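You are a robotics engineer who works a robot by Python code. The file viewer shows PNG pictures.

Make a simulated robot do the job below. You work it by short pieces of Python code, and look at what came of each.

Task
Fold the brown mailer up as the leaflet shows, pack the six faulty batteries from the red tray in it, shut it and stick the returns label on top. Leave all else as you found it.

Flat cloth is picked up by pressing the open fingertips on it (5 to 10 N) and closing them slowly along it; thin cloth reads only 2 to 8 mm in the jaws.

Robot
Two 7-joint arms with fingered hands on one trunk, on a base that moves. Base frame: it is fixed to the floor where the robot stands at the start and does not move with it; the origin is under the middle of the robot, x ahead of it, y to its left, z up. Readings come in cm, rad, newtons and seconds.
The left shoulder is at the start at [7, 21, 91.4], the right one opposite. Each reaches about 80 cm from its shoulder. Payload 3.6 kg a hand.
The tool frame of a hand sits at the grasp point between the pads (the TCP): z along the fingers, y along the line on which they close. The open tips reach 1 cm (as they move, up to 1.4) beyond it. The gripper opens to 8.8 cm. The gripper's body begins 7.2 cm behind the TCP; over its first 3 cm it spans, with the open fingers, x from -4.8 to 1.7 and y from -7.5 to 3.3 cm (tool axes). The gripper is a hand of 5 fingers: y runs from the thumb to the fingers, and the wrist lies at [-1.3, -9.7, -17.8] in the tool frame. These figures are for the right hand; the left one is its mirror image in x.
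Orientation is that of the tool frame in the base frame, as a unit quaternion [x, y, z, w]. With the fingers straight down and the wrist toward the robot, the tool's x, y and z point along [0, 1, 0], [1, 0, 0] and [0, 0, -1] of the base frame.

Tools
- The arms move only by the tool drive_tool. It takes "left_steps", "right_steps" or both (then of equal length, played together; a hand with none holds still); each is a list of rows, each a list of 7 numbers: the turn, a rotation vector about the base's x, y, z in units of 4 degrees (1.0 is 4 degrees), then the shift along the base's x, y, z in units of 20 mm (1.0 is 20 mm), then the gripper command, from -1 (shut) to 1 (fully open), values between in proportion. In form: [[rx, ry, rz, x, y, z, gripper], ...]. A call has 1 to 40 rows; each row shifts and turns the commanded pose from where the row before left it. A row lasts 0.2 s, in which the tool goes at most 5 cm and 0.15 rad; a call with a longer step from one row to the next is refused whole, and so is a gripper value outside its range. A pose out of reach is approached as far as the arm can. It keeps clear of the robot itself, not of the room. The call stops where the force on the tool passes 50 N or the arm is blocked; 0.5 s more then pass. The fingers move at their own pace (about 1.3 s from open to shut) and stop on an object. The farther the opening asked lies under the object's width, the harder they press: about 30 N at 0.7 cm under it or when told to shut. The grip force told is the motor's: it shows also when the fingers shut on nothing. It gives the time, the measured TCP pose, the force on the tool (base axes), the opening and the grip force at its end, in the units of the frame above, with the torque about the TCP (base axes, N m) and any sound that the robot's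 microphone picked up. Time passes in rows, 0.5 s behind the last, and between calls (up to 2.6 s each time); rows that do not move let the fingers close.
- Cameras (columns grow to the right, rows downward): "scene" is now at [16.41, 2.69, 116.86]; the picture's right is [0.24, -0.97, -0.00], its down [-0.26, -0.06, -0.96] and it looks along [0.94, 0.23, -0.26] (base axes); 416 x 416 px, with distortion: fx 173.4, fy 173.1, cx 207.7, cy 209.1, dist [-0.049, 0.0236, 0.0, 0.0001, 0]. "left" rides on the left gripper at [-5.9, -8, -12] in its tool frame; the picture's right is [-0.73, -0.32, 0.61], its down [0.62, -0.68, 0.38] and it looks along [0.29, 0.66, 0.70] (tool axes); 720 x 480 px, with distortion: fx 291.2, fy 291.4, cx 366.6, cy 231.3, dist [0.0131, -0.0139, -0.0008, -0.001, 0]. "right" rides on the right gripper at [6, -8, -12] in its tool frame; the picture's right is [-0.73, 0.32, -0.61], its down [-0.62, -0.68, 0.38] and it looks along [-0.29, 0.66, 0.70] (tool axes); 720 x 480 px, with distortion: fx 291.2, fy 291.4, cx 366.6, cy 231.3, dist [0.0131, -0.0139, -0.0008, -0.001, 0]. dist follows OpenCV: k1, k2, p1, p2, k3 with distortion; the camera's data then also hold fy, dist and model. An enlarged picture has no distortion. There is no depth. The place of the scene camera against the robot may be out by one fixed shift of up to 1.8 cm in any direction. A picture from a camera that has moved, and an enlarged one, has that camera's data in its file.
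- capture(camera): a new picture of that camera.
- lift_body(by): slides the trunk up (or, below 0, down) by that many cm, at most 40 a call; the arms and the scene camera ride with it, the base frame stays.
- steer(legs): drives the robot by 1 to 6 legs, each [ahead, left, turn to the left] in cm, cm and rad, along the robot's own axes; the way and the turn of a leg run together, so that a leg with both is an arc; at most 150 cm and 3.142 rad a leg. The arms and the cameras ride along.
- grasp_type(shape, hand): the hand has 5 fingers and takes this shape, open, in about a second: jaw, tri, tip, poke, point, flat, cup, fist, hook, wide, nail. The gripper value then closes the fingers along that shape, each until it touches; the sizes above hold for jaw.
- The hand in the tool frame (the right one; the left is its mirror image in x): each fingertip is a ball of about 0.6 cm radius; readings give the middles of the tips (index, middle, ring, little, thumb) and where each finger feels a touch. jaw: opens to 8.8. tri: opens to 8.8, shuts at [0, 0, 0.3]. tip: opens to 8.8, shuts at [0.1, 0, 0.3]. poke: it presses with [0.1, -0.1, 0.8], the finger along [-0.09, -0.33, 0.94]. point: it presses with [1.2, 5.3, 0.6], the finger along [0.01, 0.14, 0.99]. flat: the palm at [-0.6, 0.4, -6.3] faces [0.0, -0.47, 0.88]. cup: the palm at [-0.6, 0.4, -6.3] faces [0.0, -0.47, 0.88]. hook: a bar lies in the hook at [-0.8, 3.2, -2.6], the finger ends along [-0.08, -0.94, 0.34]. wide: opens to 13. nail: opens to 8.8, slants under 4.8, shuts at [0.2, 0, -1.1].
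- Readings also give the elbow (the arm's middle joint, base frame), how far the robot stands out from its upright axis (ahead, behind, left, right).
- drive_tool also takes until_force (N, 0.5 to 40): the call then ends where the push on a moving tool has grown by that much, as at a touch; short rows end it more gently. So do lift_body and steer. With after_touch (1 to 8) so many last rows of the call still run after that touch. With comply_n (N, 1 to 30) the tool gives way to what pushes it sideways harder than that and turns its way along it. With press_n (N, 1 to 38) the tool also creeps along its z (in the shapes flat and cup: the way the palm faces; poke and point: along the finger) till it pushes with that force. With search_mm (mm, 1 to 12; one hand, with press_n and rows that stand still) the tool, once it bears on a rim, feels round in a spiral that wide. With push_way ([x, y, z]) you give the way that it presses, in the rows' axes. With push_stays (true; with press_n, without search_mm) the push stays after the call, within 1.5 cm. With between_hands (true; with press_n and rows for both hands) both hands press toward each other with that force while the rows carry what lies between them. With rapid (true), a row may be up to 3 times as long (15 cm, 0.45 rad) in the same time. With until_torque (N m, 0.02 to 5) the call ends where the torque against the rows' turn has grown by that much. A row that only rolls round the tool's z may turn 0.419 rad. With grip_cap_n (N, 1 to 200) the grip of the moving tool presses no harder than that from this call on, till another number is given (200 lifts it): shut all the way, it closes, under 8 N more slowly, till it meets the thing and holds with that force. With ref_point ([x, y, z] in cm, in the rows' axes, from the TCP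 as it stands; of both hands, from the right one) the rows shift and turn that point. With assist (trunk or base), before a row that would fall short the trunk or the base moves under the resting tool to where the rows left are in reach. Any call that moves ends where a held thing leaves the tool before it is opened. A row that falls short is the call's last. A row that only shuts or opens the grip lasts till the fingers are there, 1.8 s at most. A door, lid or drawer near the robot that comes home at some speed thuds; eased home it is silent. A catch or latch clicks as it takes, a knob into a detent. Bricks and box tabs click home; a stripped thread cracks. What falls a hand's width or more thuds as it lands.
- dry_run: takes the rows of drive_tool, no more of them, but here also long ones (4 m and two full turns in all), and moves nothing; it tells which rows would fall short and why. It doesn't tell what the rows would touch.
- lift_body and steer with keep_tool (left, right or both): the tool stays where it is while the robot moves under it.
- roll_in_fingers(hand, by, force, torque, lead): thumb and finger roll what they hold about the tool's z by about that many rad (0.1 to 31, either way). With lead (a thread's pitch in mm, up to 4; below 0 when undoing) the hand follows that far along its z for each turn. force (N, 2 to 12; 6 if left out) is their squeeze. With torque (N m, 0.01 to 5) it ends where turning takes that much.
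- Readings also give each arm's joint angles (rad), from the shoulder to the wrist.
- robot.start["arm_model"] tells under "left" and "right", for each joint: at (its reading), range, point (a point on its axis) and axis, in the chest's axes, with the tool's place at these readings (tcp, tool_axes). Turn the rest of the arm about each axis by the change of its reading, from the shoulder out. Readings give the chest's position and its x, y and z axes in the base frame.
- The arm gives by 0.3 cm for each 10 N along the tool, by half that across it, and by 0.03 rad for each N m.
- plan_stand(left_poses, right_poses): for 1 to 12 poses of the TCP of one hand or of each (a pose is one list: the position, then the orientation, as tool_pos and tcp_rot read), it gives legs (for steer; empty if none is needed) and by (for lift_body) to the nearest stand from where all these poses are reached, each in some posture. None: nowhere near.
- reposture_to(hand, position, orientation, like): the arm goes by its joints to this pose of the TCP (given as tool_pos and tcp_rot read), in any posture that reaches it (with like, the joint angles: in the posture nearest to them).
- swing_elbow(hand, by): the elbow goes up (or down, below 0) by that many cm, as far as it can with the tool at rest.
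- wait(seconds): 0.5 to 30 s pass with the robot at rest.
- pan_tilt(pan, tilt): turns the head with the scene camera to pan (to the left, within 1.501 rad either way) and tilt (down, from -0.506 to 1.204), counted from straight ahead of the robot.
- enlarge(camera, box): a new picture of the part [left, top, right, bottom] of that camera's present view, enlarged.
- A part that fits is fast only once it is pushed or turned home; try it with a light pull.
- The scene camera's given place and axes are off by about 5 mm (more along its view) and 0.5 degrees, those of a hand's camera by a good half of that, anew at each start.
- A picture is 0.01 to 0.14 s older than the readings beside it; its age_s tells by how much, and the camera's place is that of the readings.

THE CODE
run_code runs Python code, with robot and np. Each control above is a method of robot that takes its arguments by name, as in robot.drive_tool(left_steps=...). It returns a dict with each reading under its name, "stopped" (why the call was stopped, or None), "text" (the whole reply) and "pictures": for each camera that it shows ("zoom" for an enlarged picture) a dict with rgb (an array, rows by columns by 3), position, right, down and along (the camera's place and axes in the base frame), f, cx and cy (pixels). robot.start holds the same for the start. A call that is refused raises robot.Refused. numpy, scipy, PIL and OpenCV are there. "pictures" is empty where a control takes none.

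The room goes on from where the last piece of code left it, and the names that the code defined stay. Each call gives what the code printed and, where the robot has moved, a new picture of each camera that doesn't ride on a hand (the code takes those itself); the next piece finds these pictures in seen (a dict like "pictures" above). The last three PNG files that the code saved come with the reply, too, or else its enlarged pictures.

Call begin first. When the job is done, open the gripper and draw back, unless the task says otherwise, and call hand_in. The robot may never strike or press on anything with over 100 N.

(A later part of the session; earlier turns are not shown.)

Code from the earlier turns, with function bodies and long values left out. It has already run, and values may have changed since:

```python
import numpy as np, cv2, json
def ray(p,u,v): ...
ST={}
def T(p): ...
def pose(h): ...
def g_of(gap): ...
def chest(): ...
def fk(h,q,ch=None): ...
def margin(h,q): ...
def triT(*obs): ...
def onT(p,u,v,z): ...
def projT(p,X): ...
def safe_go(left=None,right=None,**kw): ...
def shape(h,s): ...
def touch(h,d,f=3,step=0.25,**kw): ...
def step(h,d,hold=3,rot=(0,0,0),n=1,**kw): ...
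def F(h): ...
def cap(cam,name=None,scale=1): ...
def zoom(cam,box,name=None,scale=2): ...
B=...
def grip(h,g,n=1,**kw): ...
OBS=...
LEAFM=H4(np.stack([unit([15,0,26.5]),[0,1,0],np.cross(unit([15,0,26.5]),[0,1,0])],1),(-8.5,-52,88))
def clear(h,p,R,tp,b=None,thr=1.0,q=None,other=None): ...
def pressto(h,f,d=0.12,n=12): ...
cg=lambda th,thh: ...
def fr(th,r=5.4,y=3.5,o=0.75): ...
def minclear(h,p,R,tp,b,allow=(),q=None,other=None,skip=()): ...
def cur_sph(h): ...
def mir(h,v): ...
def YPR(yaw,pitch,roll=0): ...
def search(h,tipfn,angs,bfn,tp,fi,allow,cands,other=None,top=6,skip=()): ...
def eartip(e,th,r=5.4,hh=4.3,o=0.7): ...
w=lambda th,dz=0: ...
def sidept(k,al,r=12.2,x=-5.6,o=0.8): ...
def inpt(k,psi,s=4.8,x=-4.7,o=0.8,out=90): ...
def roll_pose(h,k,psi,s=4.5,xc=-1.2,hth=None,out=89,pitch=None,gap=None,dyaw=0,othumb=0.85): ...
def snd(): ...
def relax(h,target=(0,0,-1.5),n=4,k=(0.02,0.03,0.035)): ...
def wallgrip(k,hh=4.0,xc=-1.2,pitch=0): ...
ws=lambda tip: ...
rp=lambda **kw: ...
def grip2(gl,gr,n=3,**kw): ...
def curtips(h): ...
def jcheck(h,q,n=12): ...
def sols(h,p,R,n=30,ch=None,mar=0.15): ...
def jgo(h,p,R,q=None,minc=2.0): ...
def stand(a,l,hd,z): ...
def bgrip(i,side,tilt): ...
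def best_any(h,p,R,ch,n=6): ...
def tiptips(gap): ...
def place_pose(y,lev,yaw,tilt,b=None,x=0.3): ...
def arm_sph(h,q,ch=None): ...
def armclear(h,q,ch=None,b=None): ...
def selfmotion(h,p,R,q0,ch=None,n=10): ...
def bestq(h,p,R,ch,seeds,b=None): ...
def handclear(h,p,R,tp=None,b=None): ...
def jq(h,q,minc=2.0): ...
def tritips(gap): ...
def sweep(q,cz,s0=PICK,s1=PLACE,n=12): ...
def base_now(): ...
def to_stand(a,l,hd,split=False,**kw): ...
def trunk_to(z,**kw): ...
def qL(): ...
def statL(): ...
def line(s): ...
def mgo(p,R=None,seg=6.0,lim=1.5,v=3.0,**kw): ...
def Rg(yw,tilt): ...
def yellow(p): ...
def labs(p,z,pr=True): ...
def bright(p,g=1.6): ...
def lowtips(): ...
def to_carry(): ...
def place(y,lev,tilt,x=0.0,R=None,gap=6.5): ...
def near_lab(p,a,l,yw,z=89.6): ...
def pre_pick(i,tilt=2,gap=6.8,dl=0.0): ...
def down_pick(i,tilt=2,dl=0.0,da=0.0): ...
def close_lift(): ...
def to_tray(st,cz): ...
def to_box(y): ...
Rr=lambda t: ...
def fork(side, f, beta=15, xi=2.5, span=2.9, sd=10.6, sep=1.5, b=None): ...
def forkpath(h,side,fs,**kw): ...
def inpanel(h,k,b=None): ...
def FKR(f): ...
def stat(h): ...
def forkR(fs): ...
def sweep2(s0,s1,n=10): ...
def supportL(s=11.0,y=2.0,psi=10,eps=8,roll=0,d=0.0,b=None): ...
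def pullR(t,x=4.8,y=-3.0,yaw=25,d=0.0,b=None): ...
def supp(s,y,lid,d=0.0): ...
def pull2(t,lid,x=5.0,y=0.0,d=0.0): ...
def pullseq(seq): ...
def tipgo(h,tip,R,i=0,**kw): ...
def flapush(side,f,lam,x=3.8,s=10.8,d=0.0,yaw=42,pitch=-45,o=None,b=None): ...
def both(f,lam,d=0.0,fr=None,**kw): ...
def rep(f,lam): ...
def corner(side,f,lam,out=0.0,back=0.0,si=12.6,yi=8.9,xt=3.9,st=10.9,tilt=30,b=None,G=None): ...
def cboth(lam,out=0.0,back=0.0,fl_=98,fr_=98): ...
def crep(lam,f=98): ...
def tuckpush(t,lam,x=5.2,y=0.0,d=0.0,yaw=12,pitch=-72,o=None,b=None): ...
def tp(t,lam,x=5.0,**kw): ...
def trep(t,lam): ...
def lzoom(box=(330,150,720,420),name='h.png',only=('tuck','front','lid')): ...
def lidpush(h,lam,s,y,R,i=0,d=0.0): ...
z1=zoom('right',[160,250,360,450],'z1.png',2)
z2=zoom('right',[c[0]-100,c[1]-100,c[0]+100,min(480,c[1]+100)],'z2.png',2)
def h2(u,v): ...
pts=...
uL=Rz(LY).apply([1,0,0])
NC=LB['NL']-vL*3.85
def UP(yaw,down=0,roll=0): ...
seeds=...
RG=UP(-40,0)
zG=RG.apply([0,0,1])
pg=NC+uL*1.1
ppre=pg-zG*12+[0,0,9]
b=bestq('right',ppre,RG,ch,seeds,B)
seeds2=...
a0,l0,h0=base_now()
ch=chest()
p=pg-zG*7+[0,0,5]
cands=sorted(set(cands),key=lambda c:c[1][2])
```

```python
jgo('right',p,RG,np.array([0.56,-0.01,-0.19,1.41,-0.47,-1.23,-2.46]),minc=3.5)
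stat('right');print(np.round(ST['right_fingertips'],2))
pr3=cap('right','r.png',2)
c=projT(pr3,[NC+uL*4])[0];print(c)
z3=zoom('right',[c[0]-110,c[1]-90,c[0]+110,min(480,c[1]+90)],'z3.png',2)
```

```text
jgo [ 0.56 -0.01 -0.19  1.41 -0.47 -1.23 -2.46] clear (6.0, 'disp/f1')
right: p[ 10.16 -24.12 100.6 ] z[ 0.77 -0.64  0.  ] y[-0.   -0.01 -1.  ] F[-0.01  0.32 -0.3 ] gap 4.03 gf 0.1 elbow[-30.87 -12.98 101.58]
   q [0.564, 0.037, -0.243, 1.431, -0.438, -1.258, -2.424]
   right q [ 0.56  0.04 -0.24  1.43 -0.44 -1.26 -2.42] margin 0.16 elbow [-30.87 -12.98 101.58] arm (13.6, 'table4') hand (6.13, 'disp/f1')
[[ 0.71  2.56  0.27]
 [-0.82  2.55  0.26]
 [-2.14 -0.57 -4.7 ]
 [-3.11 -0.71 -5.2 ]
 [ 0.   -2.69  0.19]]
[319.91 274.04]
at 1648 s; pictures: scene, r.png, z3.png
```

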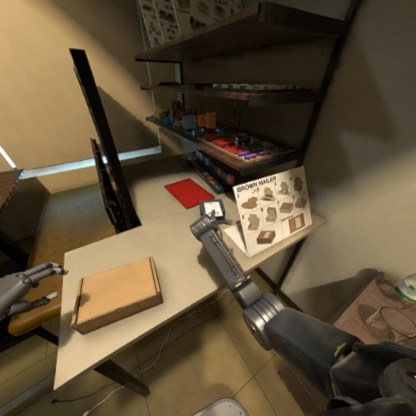

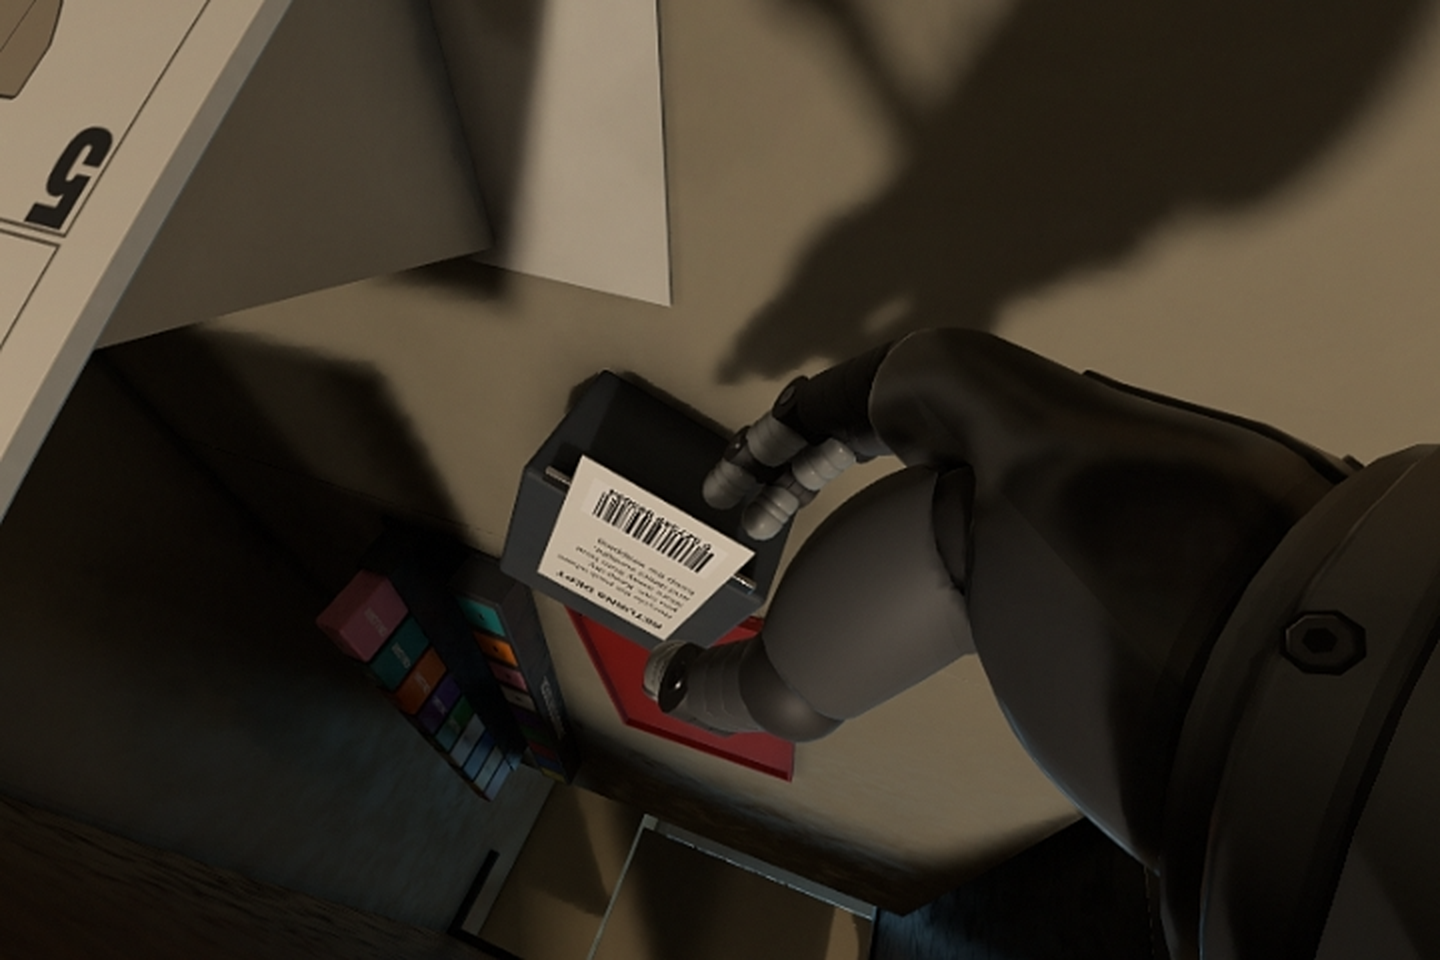

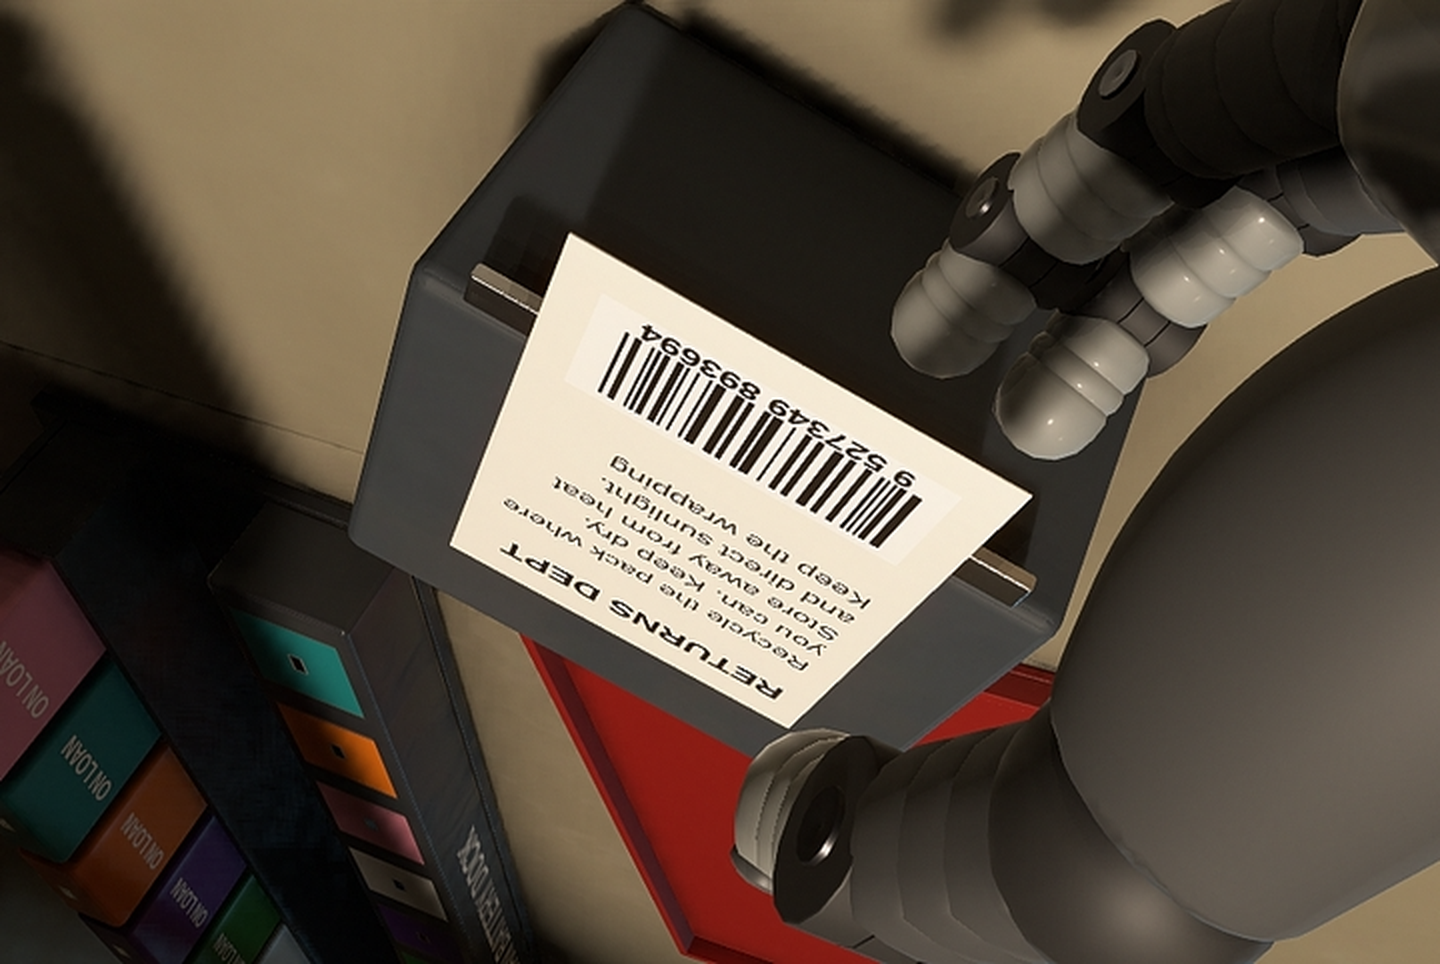

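```python
p3={'NR':(569,233),'NL':(1032,495),'FL':(790,727),'FR':(450,546),'barNLtop':(1030,593),'barNRtop':(471,277)}
for k in ('FL','FR','NL','barNLtop'):
    a,b=pts[k];X,e=triT((z1,*h2(*a)),(z2,*h2(*b)),(z3,*h2(*p3[k])));print(k,X,e,'| 1-3',triT((z1,*h2(*a)),(z3,*h2(*p3[k]))),'| 2-3',triT((z2,*h2(*b)),(z3,*h2(*p3[k]))))
for k in p3: print(k,onT(z3,*h2(*p3[k]),95.6))
print(T(z3['position']))
# leaflet edge
print(LEAFM)
p=pg-zG*5.5+[0,0,0.3]
print(clear('right',p,RG,tritips(4),B,thr=5))
safe_go(right=(p,RG),hold=2,v=1.0);stat('right')
pr4=cap('right','r.png',2)
c=projT(pr4,[NC+uL*3])[0];print(c)
z4=zoom('right',[c[0]-130,c[1]-90,c[0]+130,min(480,c[1]+90)],'z4.png',2)
```

```text
FL [ 26.72 -29.57  95.44] [0.04, 0.13, 0.14] | 1-3 (array([ 26.5 , -29.46,  95.48]), [0.07, 0.07]) | 2-3 (array([ 26.73, -29.55,  95.44]), [0.13, 0.13])
FR [ 23.5  -36.6   95.51] [0.01, 0.11, 0.12] | 1-3 (array([ 23.43, -36.55,  95.48]), [0.06, 0.06]) | 2-3 (array([ 23.5 , -36.6 ,  95.51]), [0.11, 0.11])
NL [ 16.15 -24.59  95.48] [0.03, 0.07, 0.04] | 1-3 (array([ 16.1 , -24.57,  95.48]), [0.0, 0.0]) | 2-3 (array([ 16.16, -24.59,  95.49]), [0.05, 0.05])
barNLtop [ 19.03 -24.61  95.33] [0.06, 0.07, 0.04] | 1-3 (array([ 18.86, -24.54,  95.4 ]), [0.01, 0.01]) | 2-3 (array([ 19.05, -24.59,  95.35]), [0.05, 0.05])
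NR [ 12.77 -31.53  95.6 ]
NL [ 15.91 -24.53  95.6 ]
FL [ 26.05 -29.33  95.6 ]
FR [ 23.06 -36.34  95.6 ]
barNLtop [ 18.55 -24.49  95.6 ]
barNRtop [ 14.38 -33.56  95.6 ]
[ -2.99 -20.94 108.55]
[[  0.49   0.    -0.87  -8.5 ]
 [  0.     1.     0.   -52.  ]
 [  0.87   0.     0.49  88.  ]
 [  0.     0.     0.     1.  ]]
table/f0:2.9 table/f1:2.5 table/f2:3.6 table/f3:4.2 table/palm:4.4 disp/f1:4.5
  >> right joints allow a turn about the tool's z of: [2.793, -1.222]
right: p[ 11.21 -25.04  95.76] z[ 0.77 -0.64 -0.01] y[-0.    0.01 -1.  ] F[-0.45  0.37  0.7 ] gap 4.03 gf 0.1 elbow[-30.81 -14.63 102.43]
   right q [ 0.59  0.11 -0.35  1.26 -0.39 -1.14 -2.26] margin 0.27 elbow [-30.81 -14.63 102.43] arm (11.4, 'table3') hand (4.77, 'disp/f1')
[303.78 313.82]
at 1649 s; pictures: scene, r.png, z4.png
```

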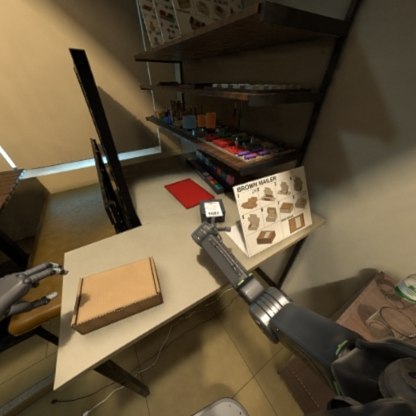

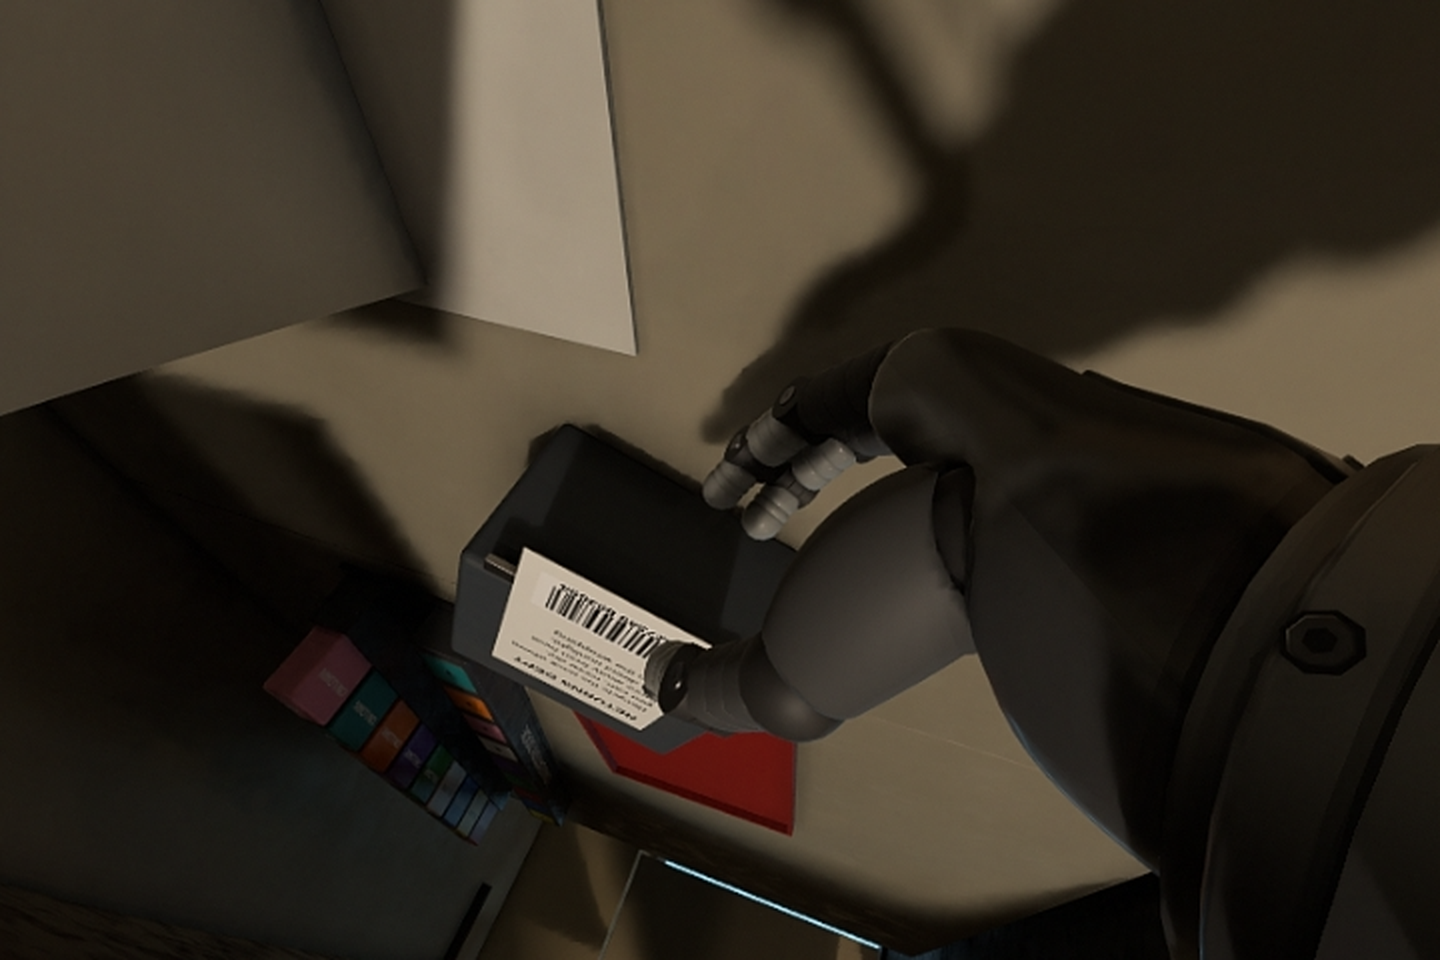

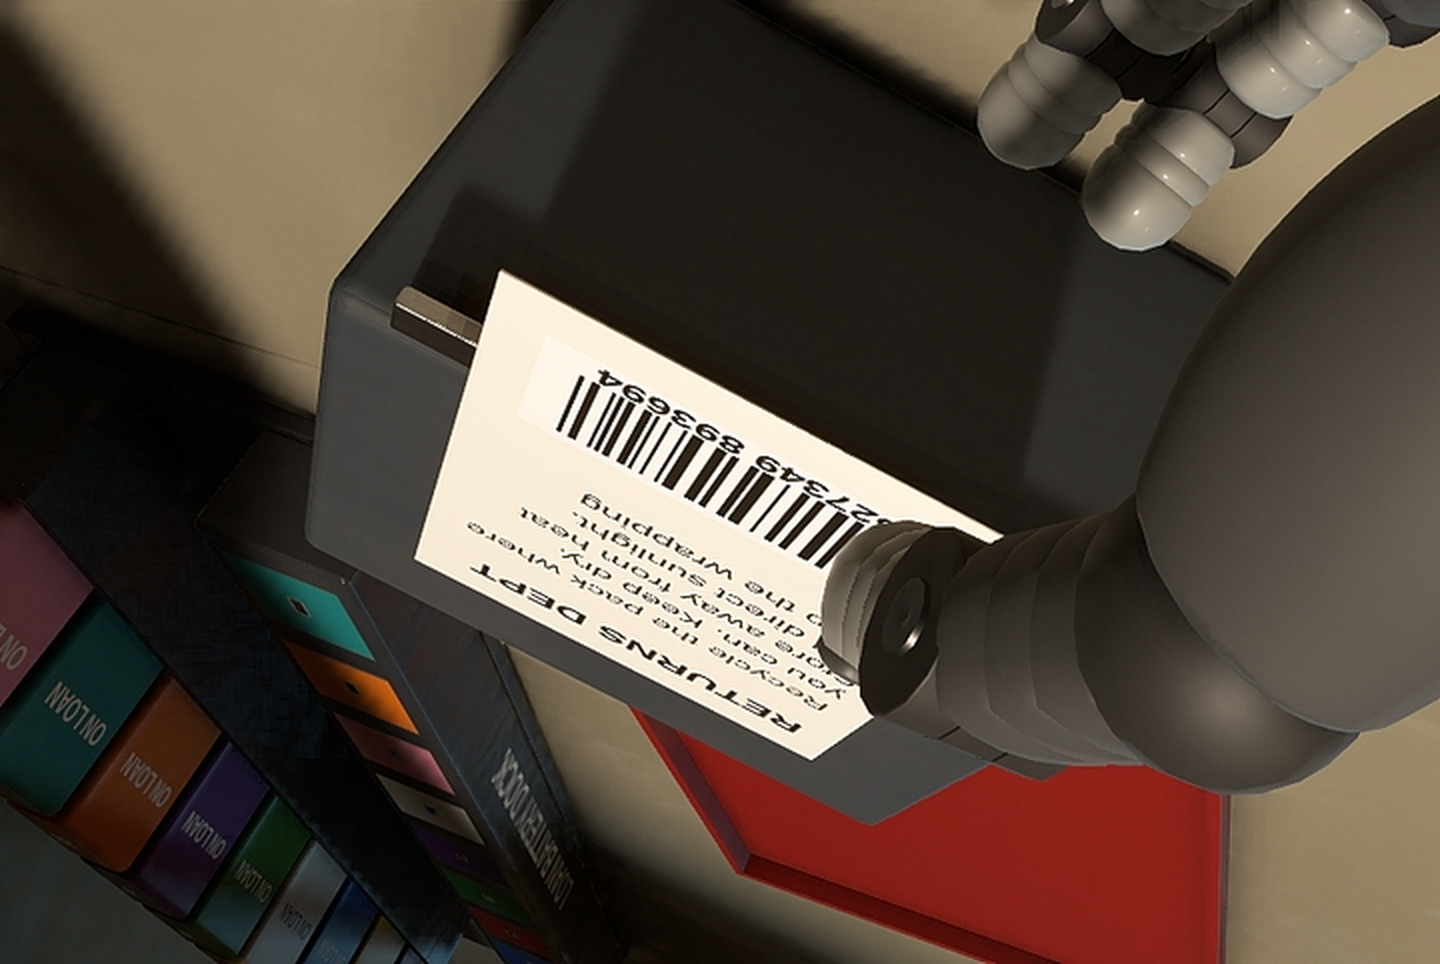

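```python
print('foot corner',onT(pr3,*h2(671,305),88.3),onT(pr4,*h2(636,354),88.3),'foot edge',onT(pr3,*h2(659,0),88.3),onT(pr4,*h2(601,0),88.3))
# leaflet left edge: intersect rays with the leaflet plane
n=LEAFM[:3,2];o=LEAFM[:3,3]
for uv in ((0,430),(120,215),(245,0)):
    oo,d=ray(pr3,*h2(*uv));P0=T(oo);D=T(oo+d)-P0;t=((o-P0)@n)/(D@n);print('edge',P0+t*D)
print('NR',triT((z3,*h2(569,233)),(z4,*h2(499,270))))
NC=np.array([14.5,-28.1,95.48]);pg=NC+uL*0.9
print('cam at grasp',pg+RG.apply([6,-8,-12]),clear('right',pg,RG,tritips(3),B,thr=5))
```

```text
foot corner [ 10.29 -30.81  88.3 ] [ 10.62 -30.78  88.3 ] foot edge [ -0.06 -30.31  88.3 ] [  0.52 -30.3   88.3 ]
edge [  1.97 -31.53 106.5 ]
edge [  0.39 -31.61 103.71]
edge [ -1.54 -31.76 100.29]
NR (array([ 12.13, -30.99,  96.16]), [0.09, 0.09])
cam at grasp [  2.26 -25.37 103.48] table/f0:2.8 table/f1:2.4 table/f2:3.3 table/f3:3.8 table/palm:4.1 disp/f0:1.6 disp/f1:0.5 disp/f2:2.5 disp/f3:2.5 disp/thumb:1.8 leaflet/cam:3.7
at 1649 s; pictures: none, as the robot has not moved
```

```python
p0,_=pose('right')
tgt=pg+[0,0,0.15]
touch('right',tgt-p0,f=3,step=0.3)
stat('right')
pr5=cap('right','r.png',2)
c=projT(pr5,[NC+uL*2])[0];print(c)
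z5=zoom('right',[c[0]-150,c[1]-100,c[0]+150,min(480,c[1]+100)],'z5.png',2)
zs2=zoom('scene',[190,190,245,245],'zs1.png',2)
```

```text
>> right joints allow a turn about the tool's z of: [2.269, -0.524]
right: p[ 15.34 -28.57  95.6 ] z[ 0.77 -0.64 -0.  ] y[-0.  0. -1.] F[1.45 0.41 0.2 ] gap 4.03 gf 0.1 elbow[-27.03 -16.72 106.4 ]
   right q [ 0.79  0.16 -0.46  0.94 -0.28 -1.   -2.18] margin 0.41 elbow [-27.03 -16.72 106.4 ] arm (9.2, 'leaflet1') hand (0.64, 'disp/f1')
[350.14 290.57]
at 1653 s; pictures: scene, r.png, z5.png, zs1.png
```

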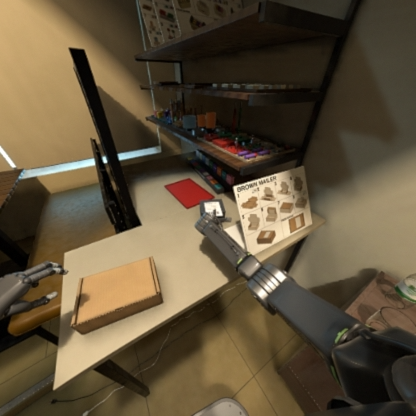

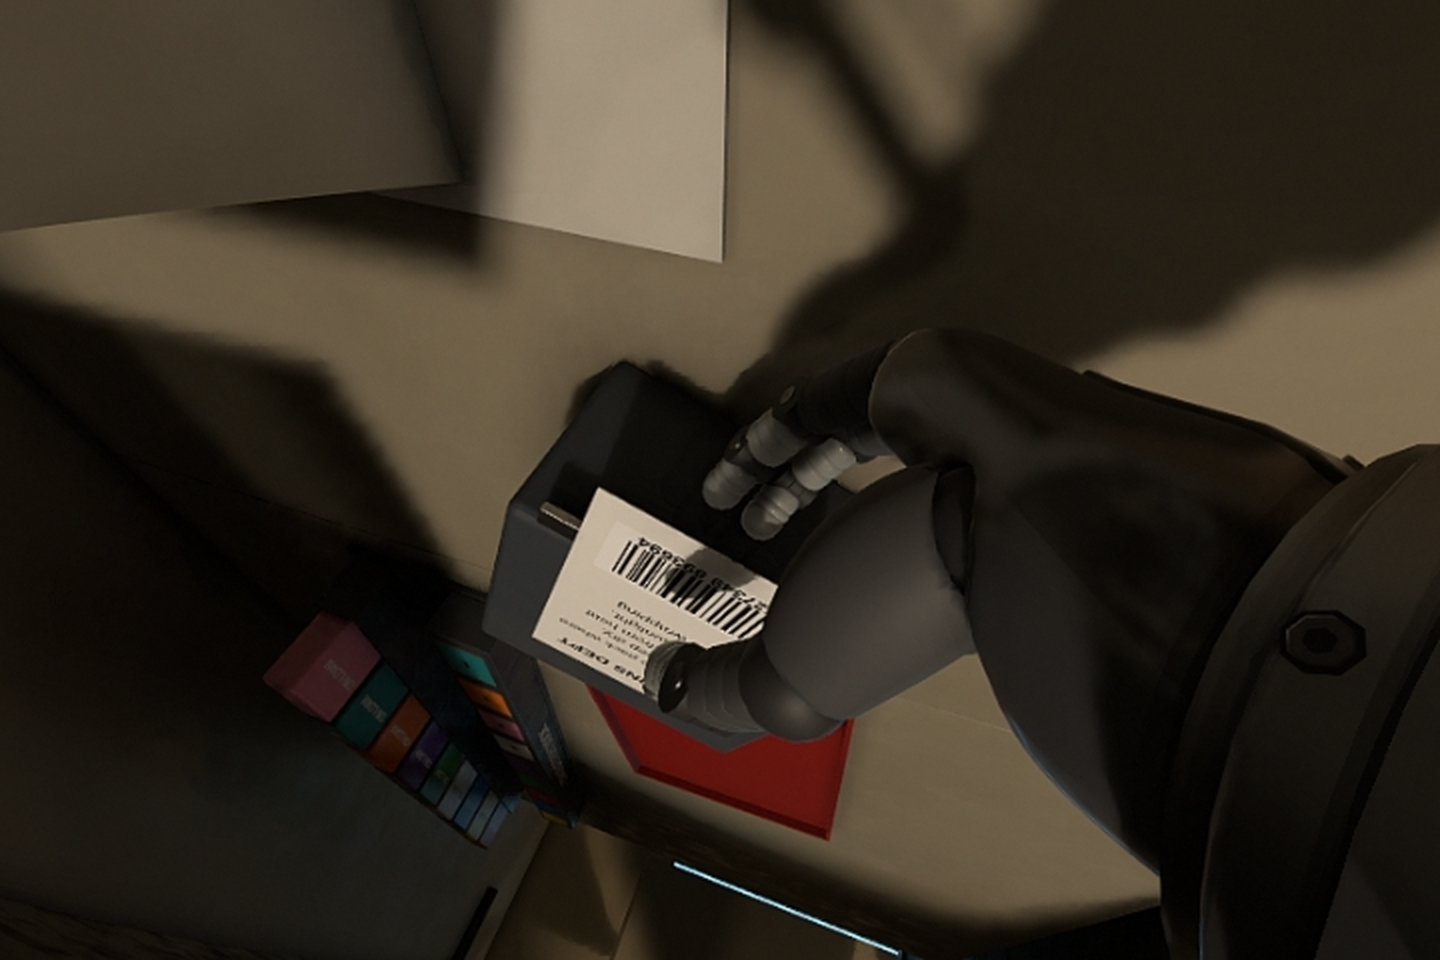

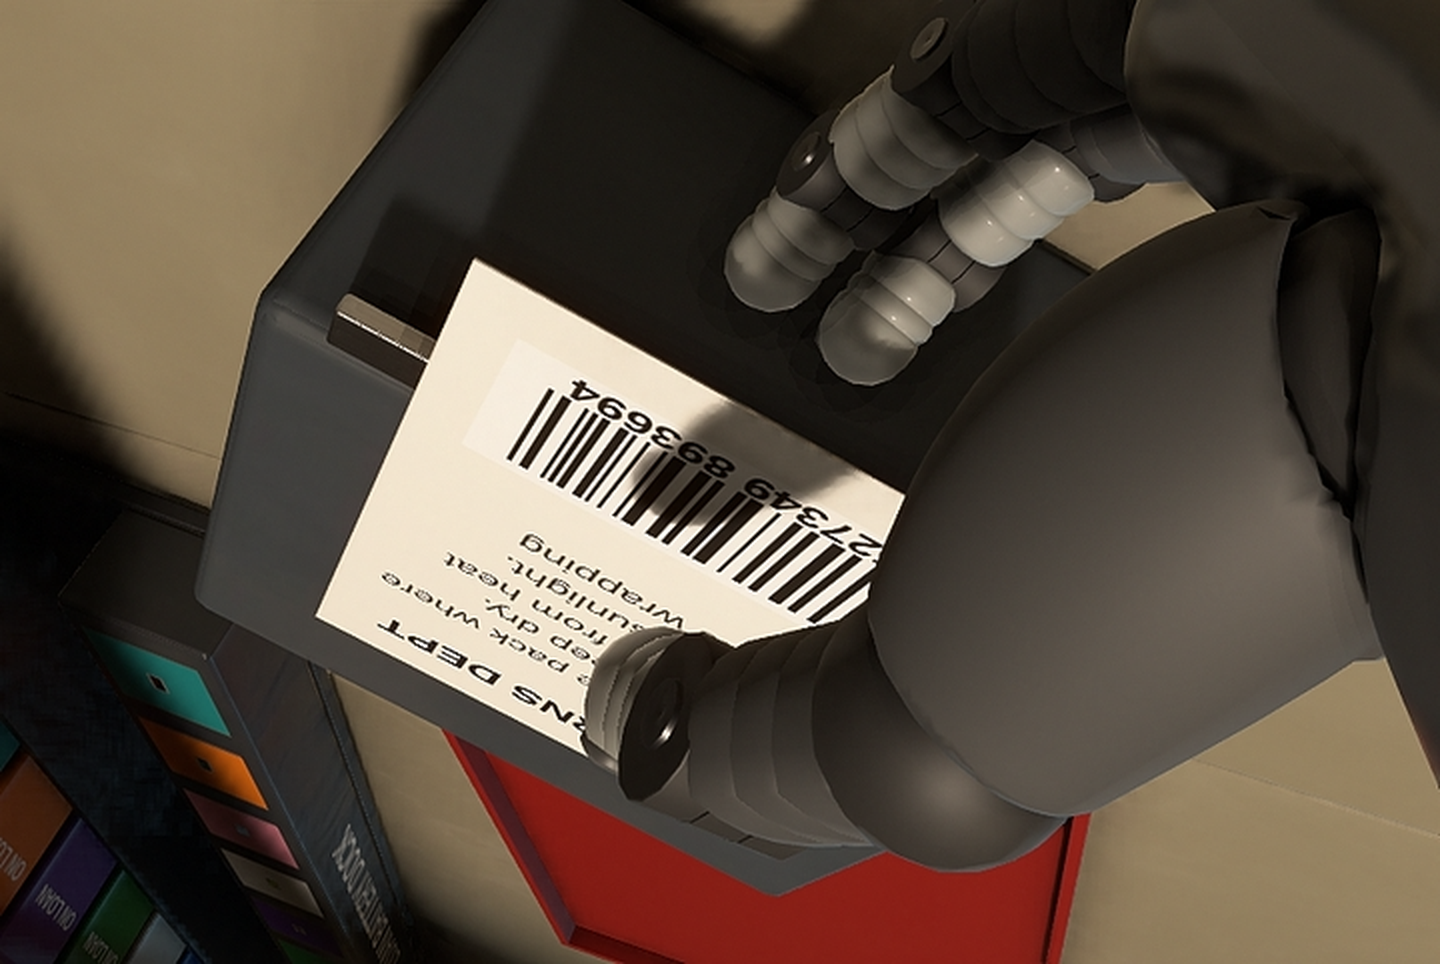

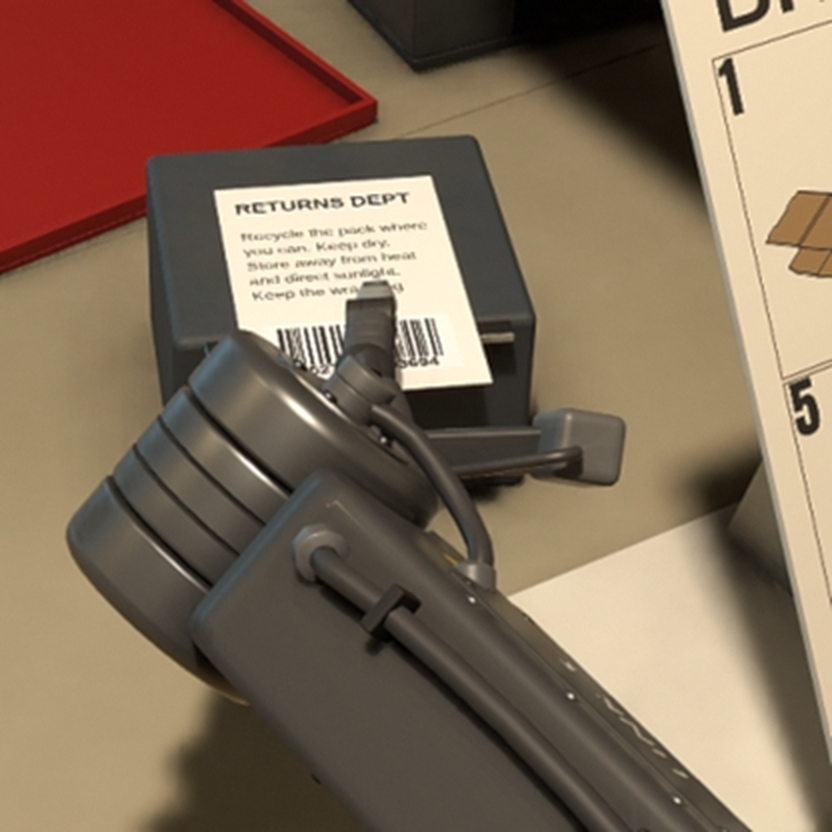

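```python
for k,uv in (('NR',(475,259)),('FR',(316,615)),('edge',(905,495))): print(k,onT(z5,*h2(*uv),95.5))
print('NR',triT((z3,*h2(569,233)),(z5,*h2(475,259))),triT((z4,*h2(499,270)),(z5,*h2(475,259))))
print('FR',triT((z3,*h2(450,546)),(z5,*h2(316,615))),triT((z2,*h2(785,259)),(z5,*h2(316,615))))
r=grip('right',g_of(1.2),n=4);print(np.round(ST['right_fingertips'],2),[ (k,ST[k]) for k in ST if 'touch' in k])
z6=zoom('right',[290,240,420,340],'z5.png',2)
X=pose('right')[0]+pose('right')[1].apply(np.array(ST['right_fingertips'])[[0,1,4]]);print(X,(projT(z6,X)+0.5)*2)
```

```text
NR [ 13.26 -31.52  95.5 ]
FR [ 23.88 -36.46  95.5 ]
edge [ 15.4  -26.78  95.5 ]
NR (array([  9.49, -29.34,  98.31]), [0.02, 0.02]) (array([ 12.82, -31.3 ,  95.81]), [0.02, 0.02])
FR (array([ 20.8 , -34.93,  96.7 ]), [0.08, 0.08]) (array([ 23.32, -36.17,  95.76]), [0.04, 0.04])
  >> right joints allow a turn about the tool's z of: [2.269, -0.524]
right: p[ 15.32 -28.58  95.59] z[ 0.77 -0.64 -0.01] y[-0.    0.01 -1.  ] F[-0.04  0.41  0.4 ] gap 1.08 gf 0.0 elbow[-27.03 -16.72 106.4 ]
[[ 0.67  1.18  0.32]
 [-0.76  1.21  0.28]
 [-2.14 -0.57 -4.7 ]
 [-2.96 -0.71 -5.27]
 [-0.05 -1.35  0.26]] []
[[ 15.13 -29.29  94.41]
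 [ 16.02 -28.17  94.38]
 [ 15.55 -28.71  96.94]] [[677.44 211.67]
 [863.89 349.78]
 [612.5  655.19]]
at 1656 s; pictures: scene, z5.png
```

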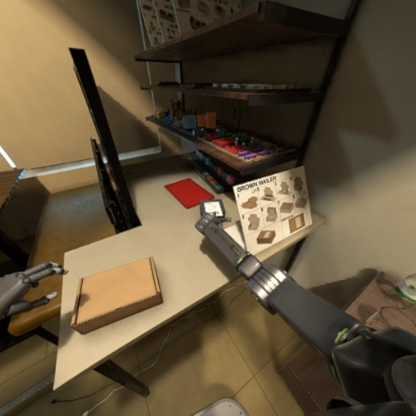

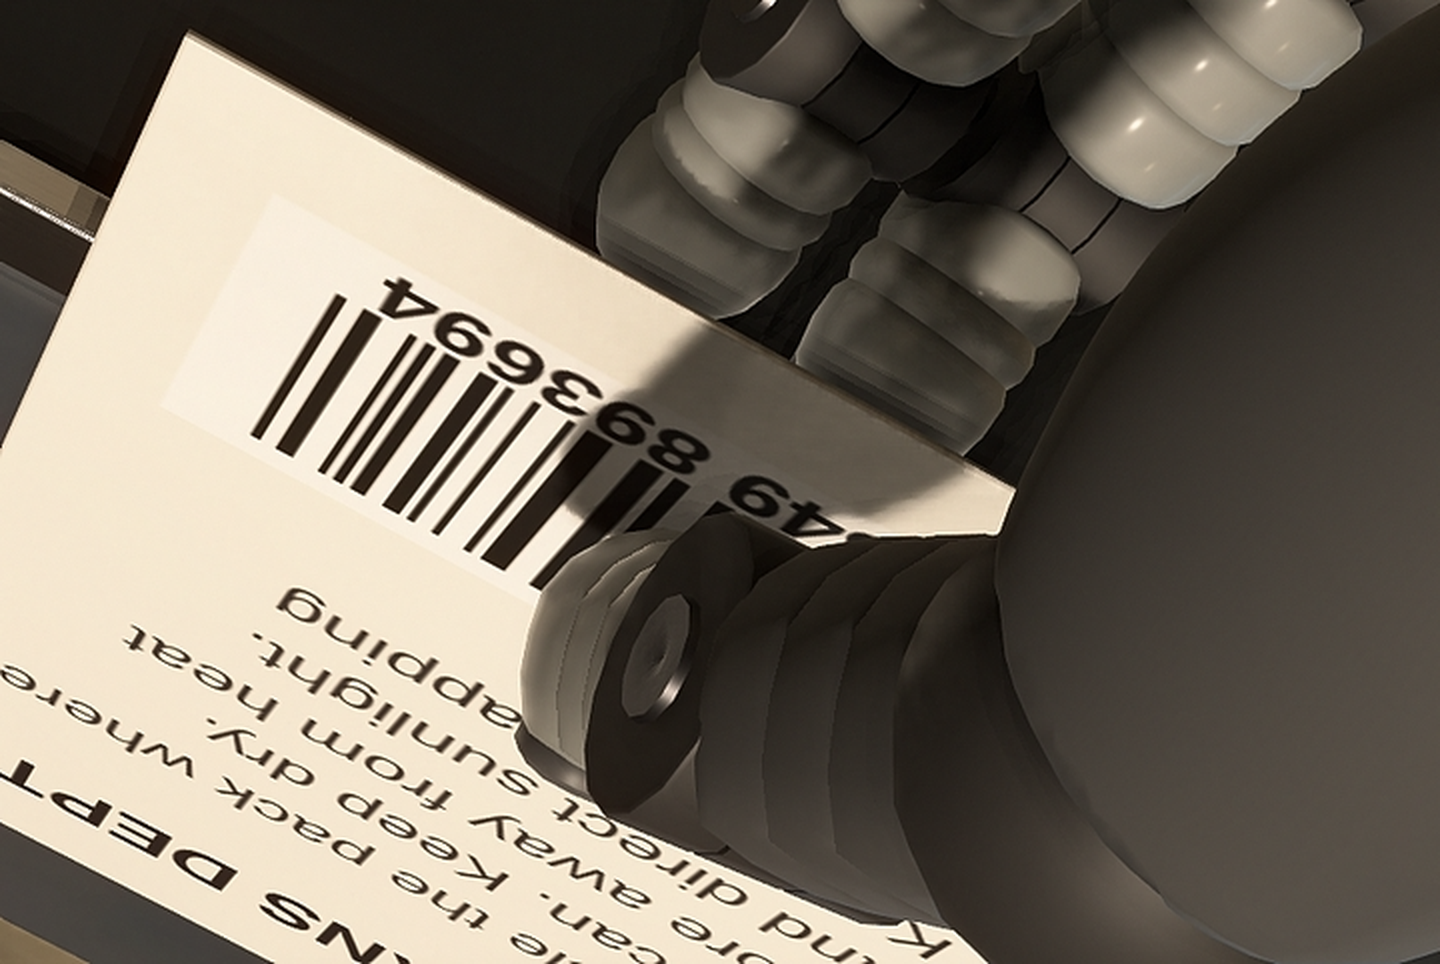

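```python
step('right',uL*0.2+[0,0,0.08],hold=4);print('F0',F('right'))
r=grip('right',-1,n=8,grip_cap_n=10);print(np.round(ST['right_fingertips'],2));print(r['text'][:900])
z6=zoom('right',[230,200,480,380],'z5.png',2)
```

```text
F0 [ 0.08 -0.25 -0.18]
  >> right joints allow a turn about the tool's z of: [2.269, -0.524] | right_touch: [[0.8, 0.09, 0.32], [-0.64, 0.08, 0.18], -, -, [-0.02, -0.02, 0.3]]
right: p[ 15.51 -28.58  95.53] z[ 0.77 -0.64 -0.01] y[-0.    0.01 -1.  ] F[1.   0.46 0.  ] gap 0.0 gf 10.2 elbow[-26.97 -16.61 106.53]
[[ 0.8   0.36  0.31]
 [-0.68  0.53  0.23]
 [-2.13 -0.67 -5.43]
 [-3.1  -0.5  -5.86]
 [-0.04 -0.4   0.22]]
clock: 1658.9
left_tool_pos: [63.34, 6.8, 110.0]
left_tcp_rot: [0.543, 0.747, 0.31, 0.226]
left_wrist_force: [0.1, 0.4, -0.2]
left_mean force: [0.1, -0.07, -0.06]
left_wrist_torque: [-0.01, -0.05, -0.01]
left_finger_gap: 4.11
left_grip_force: 0.1
left_shape: tri
left_fingertips: [[-0.76, 2.62, 0.28], [0.79, 2.66, 0.29], [2.05, -0.62, -4.58], [2.98, -0.71, -5.2], [0.04, -2.68, 0.26]]
left_joint angles: [-0.328, 1.312, 0.105, 2.204, 2.147, -0.159, -0.923]
left_elbow: [19.22, -13.05, 118.02]
right_tool_pos: [121.12, 3.58, 95.53]
right_tcp_rot: [0.615, -0.353, 0.349, -0.612]
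right_wrist_force: [-0.1, 1.1, 0.0]
right_mean force: [-0.04, -0.06, 0.2]
right_wrist_torque: [0.02, 0.03, -0.01]
right_finger_gap: 0.0
right_grip_force: 10.2
right_shape: tri
right_fingertips: [[0.8, 0.36, 0.31], [-0.68, 0.53, 0.23], [-2.13, -0.67, -5.43], [-3.1, -0.5, -5.86], [-0.04, -0.4, 0.22]]
right_touch: [[0.8, 0.
at 1659 s; pictures: scene, z5.png
```

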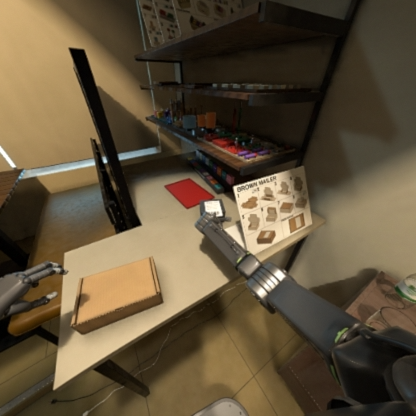

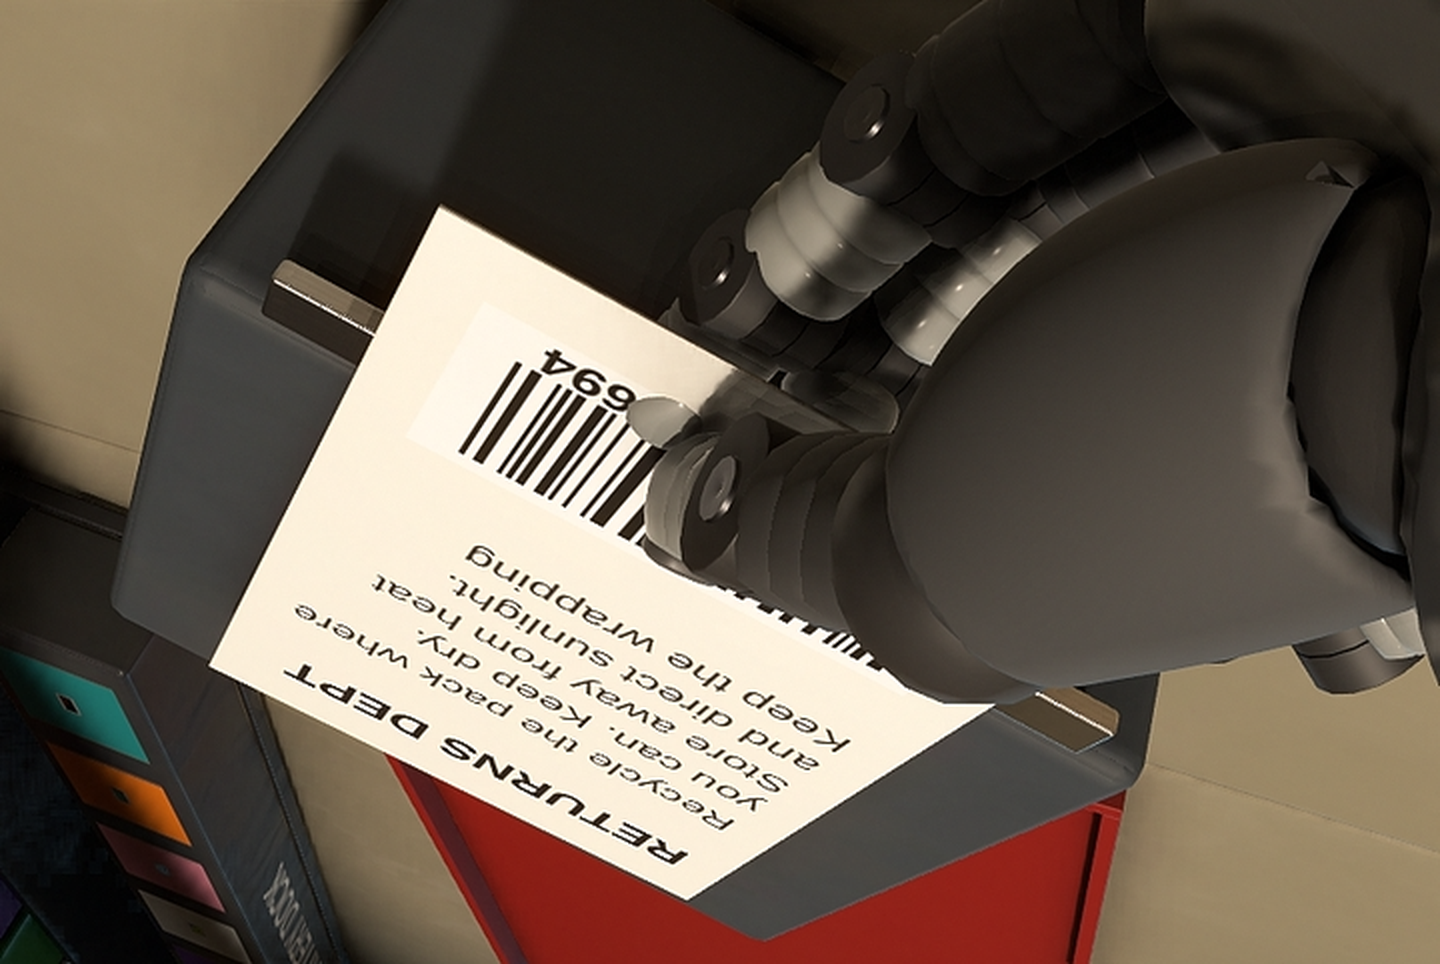

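```python
r=touch('right',np.array([0,0,3.0])-uL*0.8,f=4,step=0.25);print(np.round(ST['right_fingertips'],2))
pr6=cap('right','r.png',2)
z7=zoom('right',[230,200,480,380],'z5.png',2)
zs2=zoom('scene',[190,185,245,240],'zs1.png',2)
```

```text
>> right joints allow a turn about the tool's z of: [2.618, -0.873] | right_touch: [[0.77, 0.06, 0.3], [-0.76, 0.06, 0.15], -, -, [-0.05, -0.09, 0.17]]
right: p[ 14.89 -28.42  98.53] z[ 0.76 -0.65 -0.01] y[-0.    0.01 -1.  ] F[-0.07  0.19  0.4 ] gap 0.0 gf 10.3 elbow[-26.99 -17.26 106.15]
[[ 0.8   0.36  0.31]
 [-0.68  0.53  0.23]
 [-2.04 -0.46 -5.49]
 [-3.1  -0.5  -5.86]
 [-0.04 -0.4   0.22]]
at 1662 s; pictures: scene, r.png, z5.png, zs1.png
```

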